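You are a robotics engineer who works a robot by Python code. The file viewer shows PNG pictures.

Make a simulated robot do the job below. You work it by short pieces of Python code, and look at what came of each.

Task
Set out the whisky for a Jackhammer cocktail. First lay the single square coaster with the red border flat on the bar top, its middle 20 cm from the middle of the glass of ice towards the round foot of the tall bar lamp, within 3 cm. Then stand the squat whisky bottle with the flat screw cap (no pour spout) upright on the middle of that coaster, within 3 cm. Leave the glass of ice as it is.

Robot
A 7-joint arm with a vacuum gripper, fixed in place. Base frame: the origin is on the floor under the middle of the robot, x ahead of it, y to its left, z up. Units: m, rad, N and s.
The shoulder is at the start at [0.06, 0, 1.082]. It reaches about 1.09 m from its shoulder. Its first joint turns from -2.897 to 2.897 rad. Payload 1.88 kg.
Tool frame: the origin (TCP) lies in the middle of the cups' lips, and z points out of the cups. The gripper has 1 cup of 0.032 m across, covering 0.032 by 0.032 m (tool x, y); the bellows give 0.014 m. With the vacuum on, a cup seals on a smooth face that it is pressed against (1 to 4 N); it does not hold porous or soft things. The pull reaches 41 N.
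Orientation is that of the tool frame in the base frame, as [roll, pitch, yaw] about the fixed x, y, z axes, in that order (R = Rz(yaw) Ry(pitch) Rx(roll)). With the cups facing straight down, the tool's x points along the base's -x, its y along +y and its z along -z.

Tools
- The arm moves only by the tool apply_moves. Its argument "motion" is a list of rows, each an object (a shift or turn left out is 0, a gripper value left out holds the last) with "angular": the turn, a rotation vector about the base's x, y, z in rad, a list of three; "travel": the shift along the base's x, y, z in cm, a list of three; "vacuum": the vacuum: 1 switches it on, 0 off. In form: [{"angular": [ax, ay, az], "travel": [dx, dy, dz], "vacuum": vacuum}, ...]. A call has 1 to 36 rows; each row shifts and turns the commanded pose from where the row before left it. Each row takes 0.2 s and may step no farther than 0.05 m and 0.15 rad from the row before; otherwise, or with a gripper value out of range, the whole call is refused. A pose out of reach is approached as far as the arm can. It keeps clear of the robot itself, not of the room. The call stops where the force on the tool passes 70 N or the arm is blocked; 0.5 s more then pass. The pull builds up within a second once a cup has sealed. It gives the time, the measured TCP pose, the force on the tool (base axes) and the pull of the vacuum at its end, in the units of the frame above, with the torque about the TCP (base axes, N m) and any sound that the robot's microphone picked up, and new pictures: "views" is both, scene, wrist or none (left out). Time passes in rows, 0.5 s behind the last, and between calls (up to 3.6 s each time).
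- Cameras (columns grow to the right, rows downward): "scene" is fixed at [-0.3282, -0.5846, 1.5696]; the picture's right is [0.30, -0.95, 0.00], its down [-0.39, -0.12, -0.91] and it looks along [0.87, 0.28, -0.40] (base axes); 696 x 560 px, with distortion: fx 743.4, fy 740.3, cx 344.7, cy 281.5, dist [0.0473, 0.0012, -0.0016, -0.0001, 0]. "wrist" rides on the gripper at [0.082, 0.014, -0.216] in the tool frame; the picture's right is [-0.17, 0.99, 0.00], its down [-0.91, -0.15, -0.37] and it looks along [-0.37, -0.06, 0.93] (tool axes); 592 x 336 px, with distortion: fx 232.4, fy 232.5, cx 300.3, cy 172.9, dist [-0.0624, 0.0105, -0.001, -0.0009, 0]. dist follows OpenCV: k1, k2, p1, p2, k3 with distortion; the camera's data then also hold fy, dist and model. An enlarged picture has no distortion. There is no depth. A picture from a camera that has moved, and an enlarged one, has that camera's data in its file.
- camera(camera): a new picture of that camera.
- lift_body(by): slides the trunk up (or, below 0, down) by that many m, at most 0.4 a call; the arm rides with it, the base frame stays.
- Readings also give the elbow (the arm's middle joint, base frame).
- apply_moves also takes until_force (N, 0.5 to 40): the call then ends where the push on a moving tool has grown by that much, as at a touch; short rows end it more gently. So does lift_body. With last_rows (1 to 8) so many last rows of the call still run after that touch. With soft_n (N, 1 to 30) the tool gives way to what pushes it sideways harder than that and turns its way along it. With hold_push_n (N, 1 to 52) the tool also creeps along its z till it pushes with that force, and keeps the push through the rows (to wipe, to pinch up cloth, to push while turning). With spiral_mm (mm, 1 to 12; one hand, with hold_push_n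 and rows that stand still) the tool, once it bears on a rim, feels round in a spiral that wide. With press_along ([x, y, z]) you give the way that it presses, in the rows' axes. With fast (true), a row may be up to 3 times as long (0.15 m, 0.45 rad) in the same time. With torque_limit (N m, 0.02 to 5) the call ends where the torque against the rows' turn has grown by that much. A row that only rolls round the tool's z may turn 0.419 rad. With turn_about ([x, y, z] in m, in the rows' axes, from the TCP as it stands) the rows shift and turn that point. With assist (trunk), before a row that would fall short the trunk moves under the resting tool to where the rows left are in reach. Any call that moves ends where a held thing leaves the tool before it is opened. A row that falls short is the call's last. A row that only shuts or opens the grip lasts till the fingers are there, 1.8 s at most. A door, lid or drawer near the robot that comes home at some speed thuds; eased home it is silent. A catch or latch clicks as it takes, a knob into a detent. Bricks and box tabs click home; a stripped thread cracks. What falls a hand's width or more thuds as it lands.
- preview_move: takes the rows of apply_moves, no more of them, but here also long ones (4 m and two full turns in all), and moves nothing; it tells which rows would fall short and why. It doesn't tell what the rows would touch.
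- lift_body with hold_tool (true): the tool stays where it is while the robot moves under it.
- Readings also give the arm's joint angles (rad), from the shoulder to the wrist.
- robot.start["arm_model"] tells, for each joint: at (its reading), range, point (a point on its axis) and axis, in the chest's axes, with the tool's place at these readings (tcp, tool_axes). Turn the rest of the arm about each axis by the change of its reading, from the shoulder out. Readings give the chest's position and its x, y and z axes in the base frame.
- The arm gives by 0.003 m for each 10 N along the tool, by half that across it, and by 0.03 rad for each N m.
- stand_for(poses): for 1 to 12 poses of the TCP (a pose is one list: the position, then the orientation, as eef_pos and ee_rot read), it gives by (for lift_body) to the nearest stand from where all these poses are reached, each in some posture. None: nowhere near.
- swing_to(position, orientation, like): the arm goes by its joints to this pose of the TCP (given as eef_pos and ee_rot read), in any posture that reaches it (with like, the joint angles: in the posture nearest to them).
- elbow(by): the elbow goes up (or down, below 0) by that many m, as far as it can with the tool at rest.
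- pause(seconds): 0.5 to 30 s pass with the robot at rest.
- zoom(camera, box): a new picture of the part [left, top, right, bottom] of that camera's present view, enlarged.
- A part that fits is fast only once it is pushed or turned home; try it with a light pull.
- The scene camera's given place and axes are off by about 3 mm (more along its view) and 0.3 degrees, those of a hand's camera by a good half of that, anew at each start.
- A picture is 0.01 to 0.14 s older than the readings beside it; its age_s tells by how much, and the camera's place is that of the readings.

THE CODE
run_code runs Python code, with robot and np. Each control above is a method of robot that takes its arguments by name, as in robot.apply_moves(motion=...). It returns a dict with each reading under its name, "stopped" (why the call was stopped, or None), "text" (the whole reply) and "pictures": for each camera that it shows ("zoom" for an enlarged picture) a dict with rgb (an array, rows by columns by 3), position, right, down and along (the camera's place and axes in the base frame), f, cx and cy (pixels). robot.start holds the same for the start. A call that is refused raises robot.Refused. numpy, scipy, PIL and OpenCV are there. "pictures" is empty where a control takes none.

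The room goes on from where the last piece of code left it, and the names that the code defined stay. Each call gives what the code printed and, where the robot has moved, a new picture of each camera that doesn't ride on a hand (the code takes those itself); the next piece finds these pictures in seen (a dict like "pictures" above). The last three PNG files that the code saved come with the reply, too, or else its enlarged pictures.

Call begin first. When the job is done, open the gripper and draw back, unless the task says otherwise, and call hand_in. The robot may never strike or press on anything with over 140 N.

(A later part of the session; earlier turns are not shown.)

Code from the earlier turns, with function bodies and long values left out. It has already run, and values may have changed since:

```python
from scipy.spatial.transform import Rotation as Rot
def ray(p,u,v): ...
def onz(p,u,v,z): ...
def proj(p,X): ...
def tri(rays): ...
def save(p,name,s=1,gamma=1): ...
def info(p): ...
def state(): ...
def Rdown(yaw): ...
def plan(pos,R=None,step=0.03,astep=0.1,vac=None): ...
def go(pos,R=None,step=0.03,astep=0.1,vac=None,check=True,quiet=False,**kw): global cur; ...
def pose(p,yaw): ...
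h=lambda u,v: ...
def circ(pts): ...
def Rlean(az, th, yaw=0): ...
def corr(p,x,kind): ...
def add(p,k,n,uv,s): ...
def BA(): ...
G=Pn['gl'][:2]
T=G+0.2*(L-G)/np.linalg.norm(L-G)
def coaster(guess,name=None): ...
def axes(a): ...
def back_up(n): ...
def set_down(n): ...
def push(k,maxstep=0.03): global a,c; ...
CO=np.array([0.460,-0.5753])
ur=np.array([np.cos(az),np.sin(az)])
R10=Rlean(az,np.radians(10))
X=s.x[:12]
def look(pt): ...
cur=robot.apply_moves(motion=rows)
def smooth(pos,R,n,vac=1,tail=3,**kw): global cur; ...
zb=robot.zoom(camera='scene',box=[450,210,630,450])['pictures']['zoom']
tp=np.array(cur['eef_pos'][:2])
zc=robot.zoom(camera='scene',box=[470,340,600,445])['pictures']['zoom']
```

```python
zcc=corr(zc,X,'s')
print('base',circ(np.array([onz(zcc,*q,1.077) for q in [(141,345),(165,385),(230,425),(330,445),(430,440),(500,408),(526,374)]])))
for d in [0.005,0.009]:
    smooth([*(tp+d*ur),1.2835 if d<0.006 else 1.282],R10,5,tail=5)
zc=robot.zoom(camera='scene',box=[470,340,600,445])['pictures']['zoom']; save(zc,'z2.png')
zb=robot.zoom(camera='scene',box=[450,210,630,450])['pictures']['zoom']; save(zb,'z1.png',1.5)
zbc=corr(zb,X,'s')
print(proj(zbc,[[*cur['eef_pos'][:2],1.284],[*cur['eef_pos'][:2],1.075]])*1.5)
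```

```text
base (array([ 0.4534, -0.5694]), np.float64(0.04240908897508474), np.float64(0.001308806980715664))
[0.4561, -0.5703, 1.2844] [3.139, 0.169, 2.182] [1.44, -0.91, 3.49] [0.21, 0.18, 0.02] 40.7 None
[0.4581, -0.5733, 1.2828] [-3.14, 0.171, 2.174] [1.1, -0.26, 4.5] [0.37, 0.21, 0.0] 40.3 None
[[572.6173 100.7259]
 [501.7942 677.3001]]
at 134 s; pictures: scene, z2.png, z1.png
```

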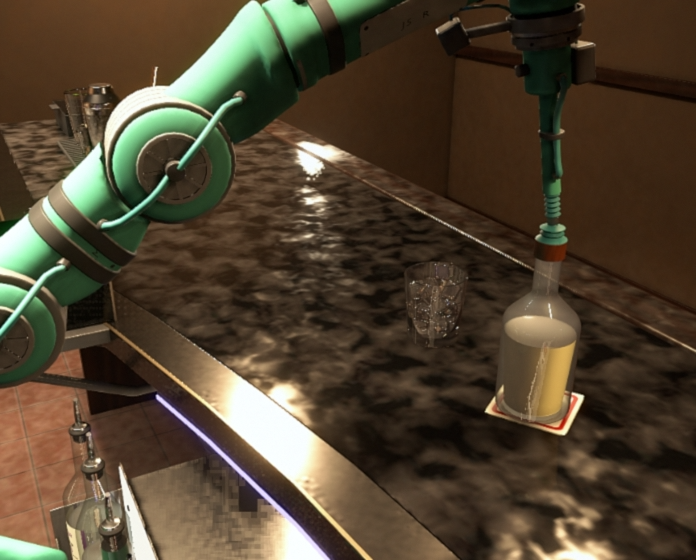

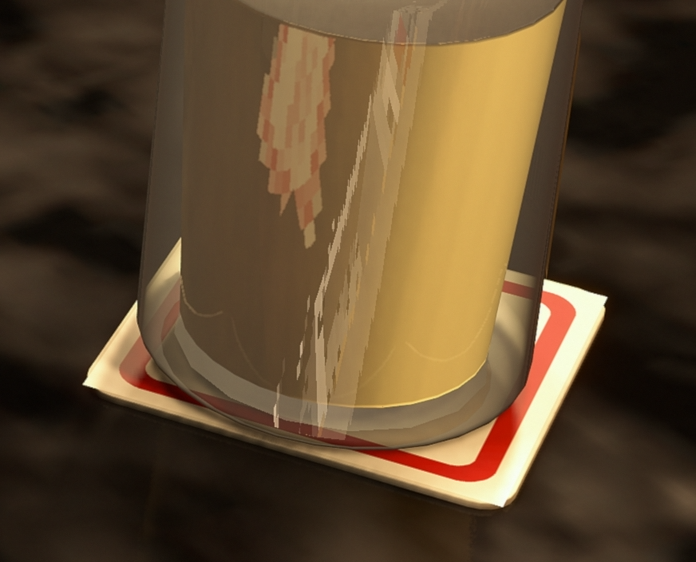

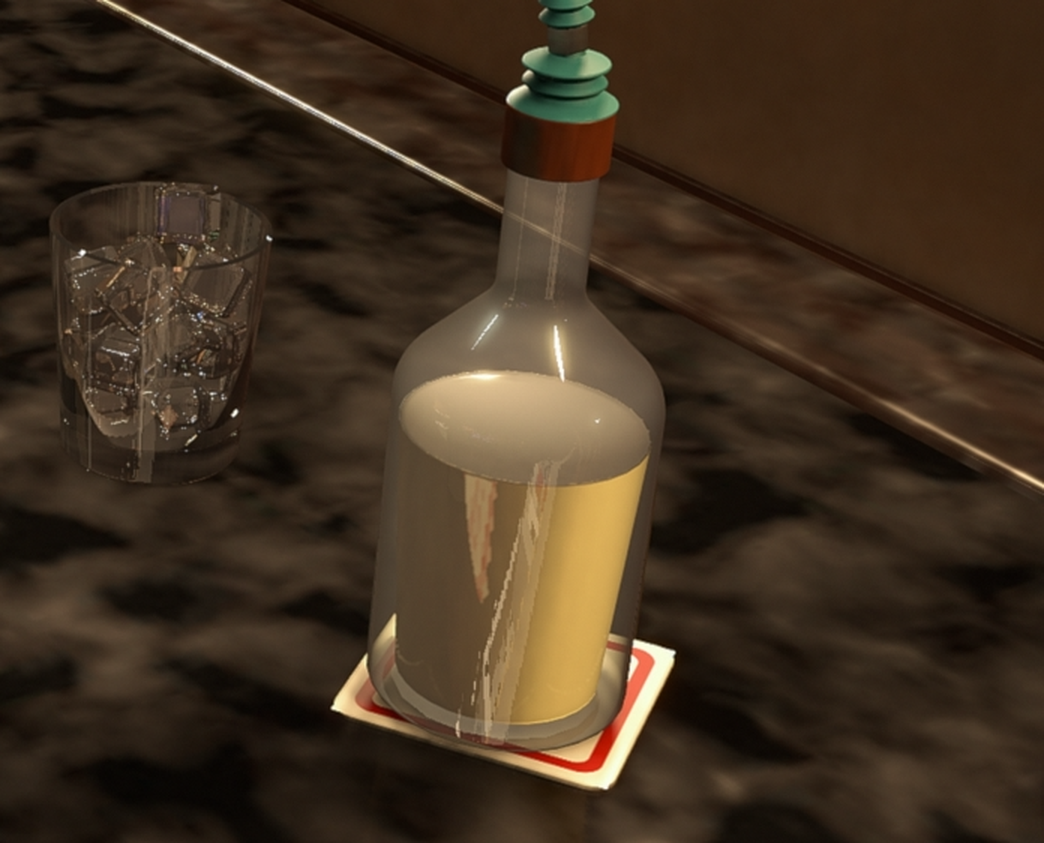

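```python
cur=robot.apply_moves(motion=[{"travel":[0,0,0],"vacuum":0}]+[{"travel":[0,0,0]}]*9);print(cur['eef_pos'],cur['mean force'],cur['ft_torque'],cur['pull'])
assert cur['pull']<2
p=np.array(cur['eef_pos'])
smooth(p+[0,0,0.013]-0.002*np.r_[ur,0],R10,8,vac=0)
zb=robot.zoom(camera='scene',box=[450,210,630,450])['pictures']['zoom']; save(zb,'z1.png',1.5)
```

```text
[0.4585, -0.576, 1.2795] [-0.17, 0.73, 2.44] [0.03, 0.03, -0.02] 0.1
[0.4573, -0.5741, 1.292] [-3.141, 0.172, 2.176] [-0.19, 0.22, -0.15] [0.01, 0.01, -0.03] 0.1 None
at 139 s; pictures: scene, z1.png
```

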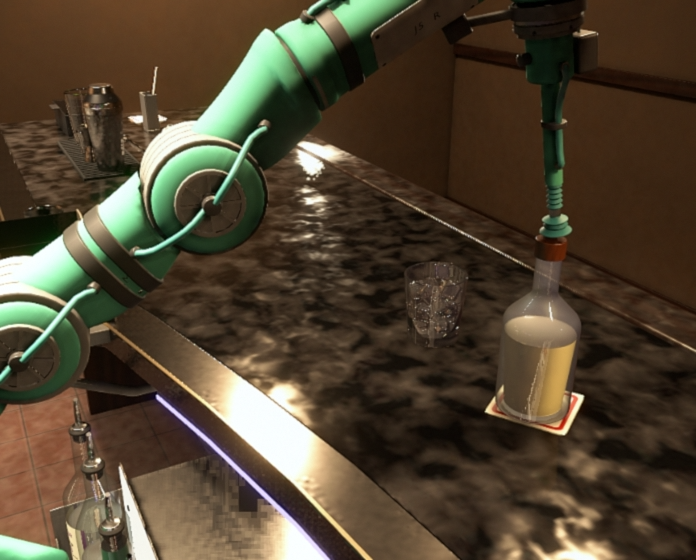

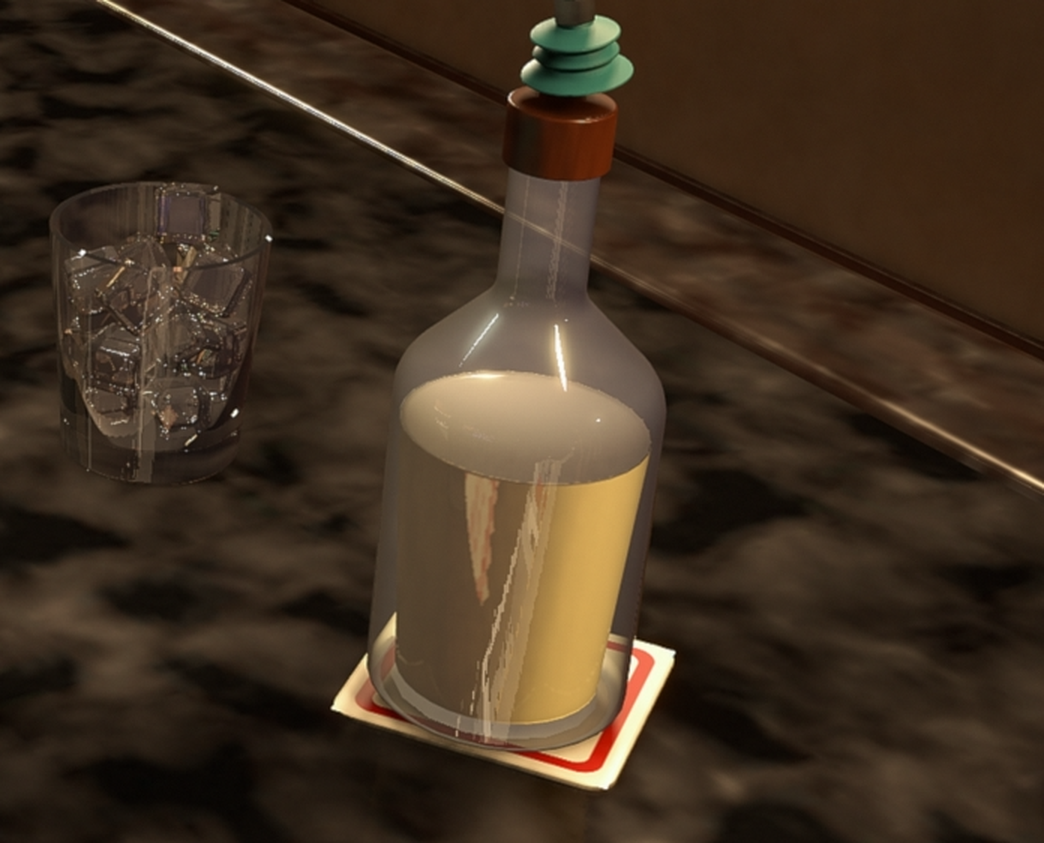

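```python
p=np.array(cur['eef_pos'])
smooth(p+[0,0,0.02]-0.02*np.r_[ur,0],R10,8,vac=0)
smooth(p+[0,0,0.05]-0.08*np.r_[ur,0],R10,8,vac=0)
smooth([0.36,-0.38,1.36],R10,12,vac=0)
wf=robot.camera(camera='wrist')['pictures']['wrist'];save(wf,'w.png',2,0.8)
wfc=corr(wf,X,'w');q=proj(wfc,[*CO,1.18])[0]
bf=robot.zoom(camera='wrist',box=[int(q[0]-75),int(q[1]-60),int(q[0]+75),int(q[1]+60)])['pictures']['zoom'];save(bf,'z2.png',2,0.8)
zb=robot.zoom(camera='scene',box=[390,210,630,450])['pictures']['zoom']; save(zb,'z1.png',1.5)
```

```text
[0.4466, -0.5579, 1.3125] [3.141, 0.171, 2.184] [0.23, -0.18, 0.07] [-0.01, -0.03, 0.03] 0.1 None
[0.4114, -0.5082, 1.3414] [-3.139, 0.18, 2.174] [-0.04, -0.07, 0.15] [0.02, 0.01, 0.01] 0.1 None
[0.359, -0.3794, 1.3596] [3.14, 0.171, 2.181] [0.07, 0.08, -0.02] [0.0, 0.01, -0.02] 0.1 None
at 148 s; pictures: scene, w.png, z2.png, z1.png
```

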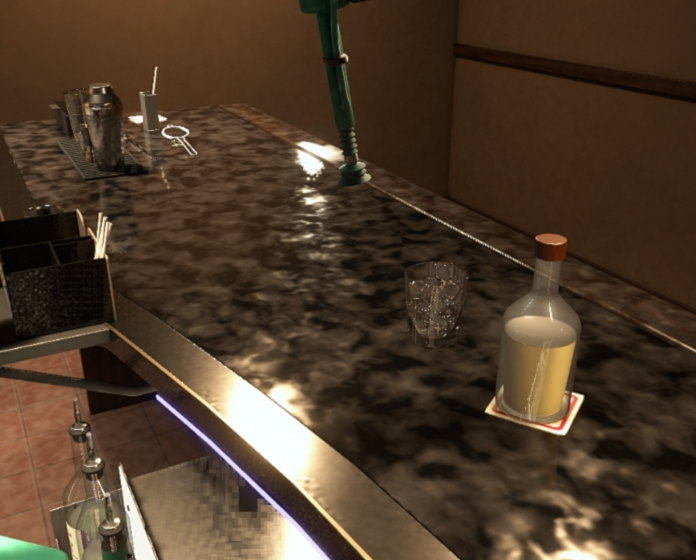

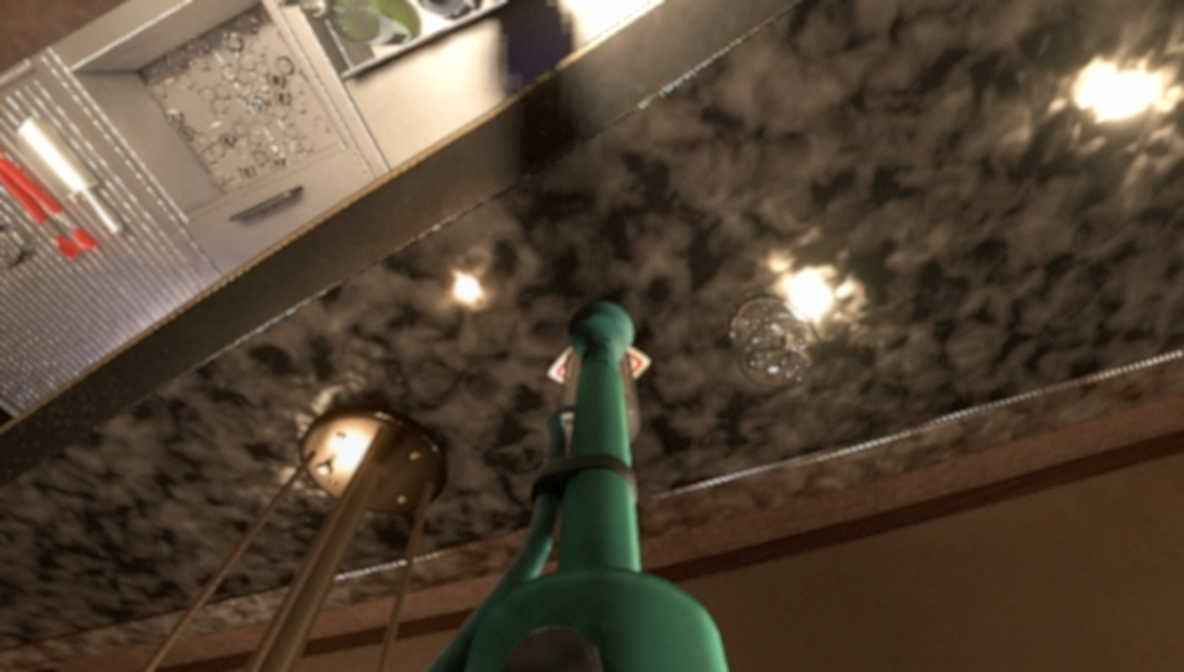

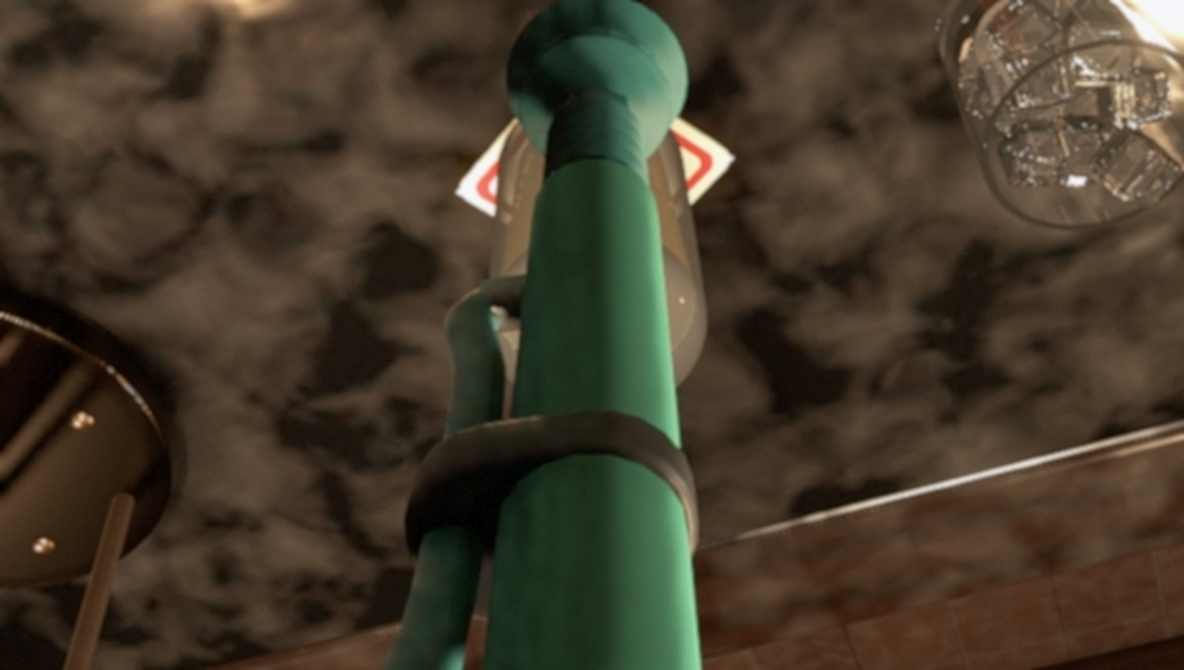

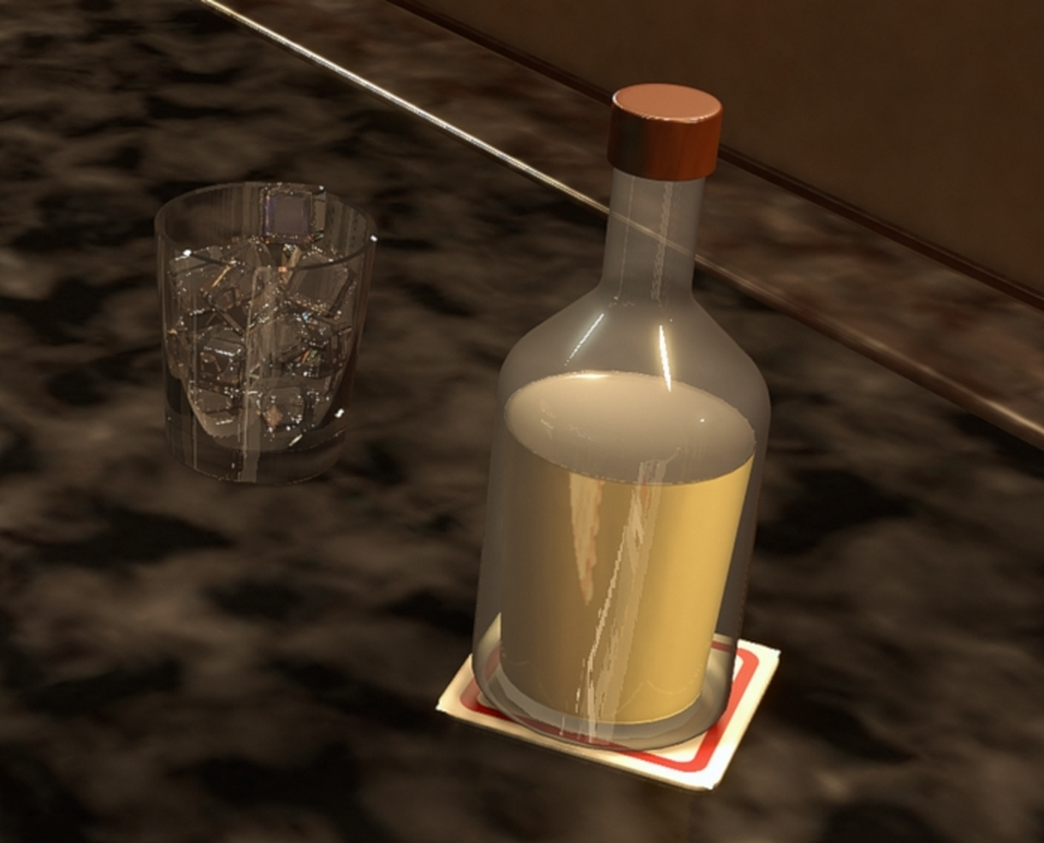

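```python
zbc=corr(zb,X,'s');k=lambda u,v:(u/1.5-.17,v/1.5-.17)
co=(onz(zbc,*k(436,709),1.073)+onz(zbc,*k(781,651),1.073))[:2]/2
bfc=corr(bf,X,'w');co2=(onz(bfc,*h(455,192),1.073)+onz(bfc,*h(736,158),1.073))[:2]/2
bt=onz(zbc,*k(667,103),1.284)[:2];g=onz(zbc,*k(266,226),1.168)[:2]
print('coaster',co,co2,'goal',T,'off',np.linalg.norm(co-T),'to glass',np.linalg.norm(co-G))
print('bottle',bt,'off coaster',np.linalg.norm(bt-co),'glass',g,G)
```

```text
coaster [ 0.4605 -0.5751] [ 0.4613 -0.5727] goal [ 0.4646 -0.5778] off 0.0048641624492344136 to glass 0.200555841445227
bottle [ 0.4556 -0.5704] off coaster 0.006794067337221782 glass [ 0.5905 -0.4253] [ 0.5935 -0.4249]
at 148 s; pictures: none, as the robot has not moved
```

Request:
hand_in()

```text
Handed in.
```

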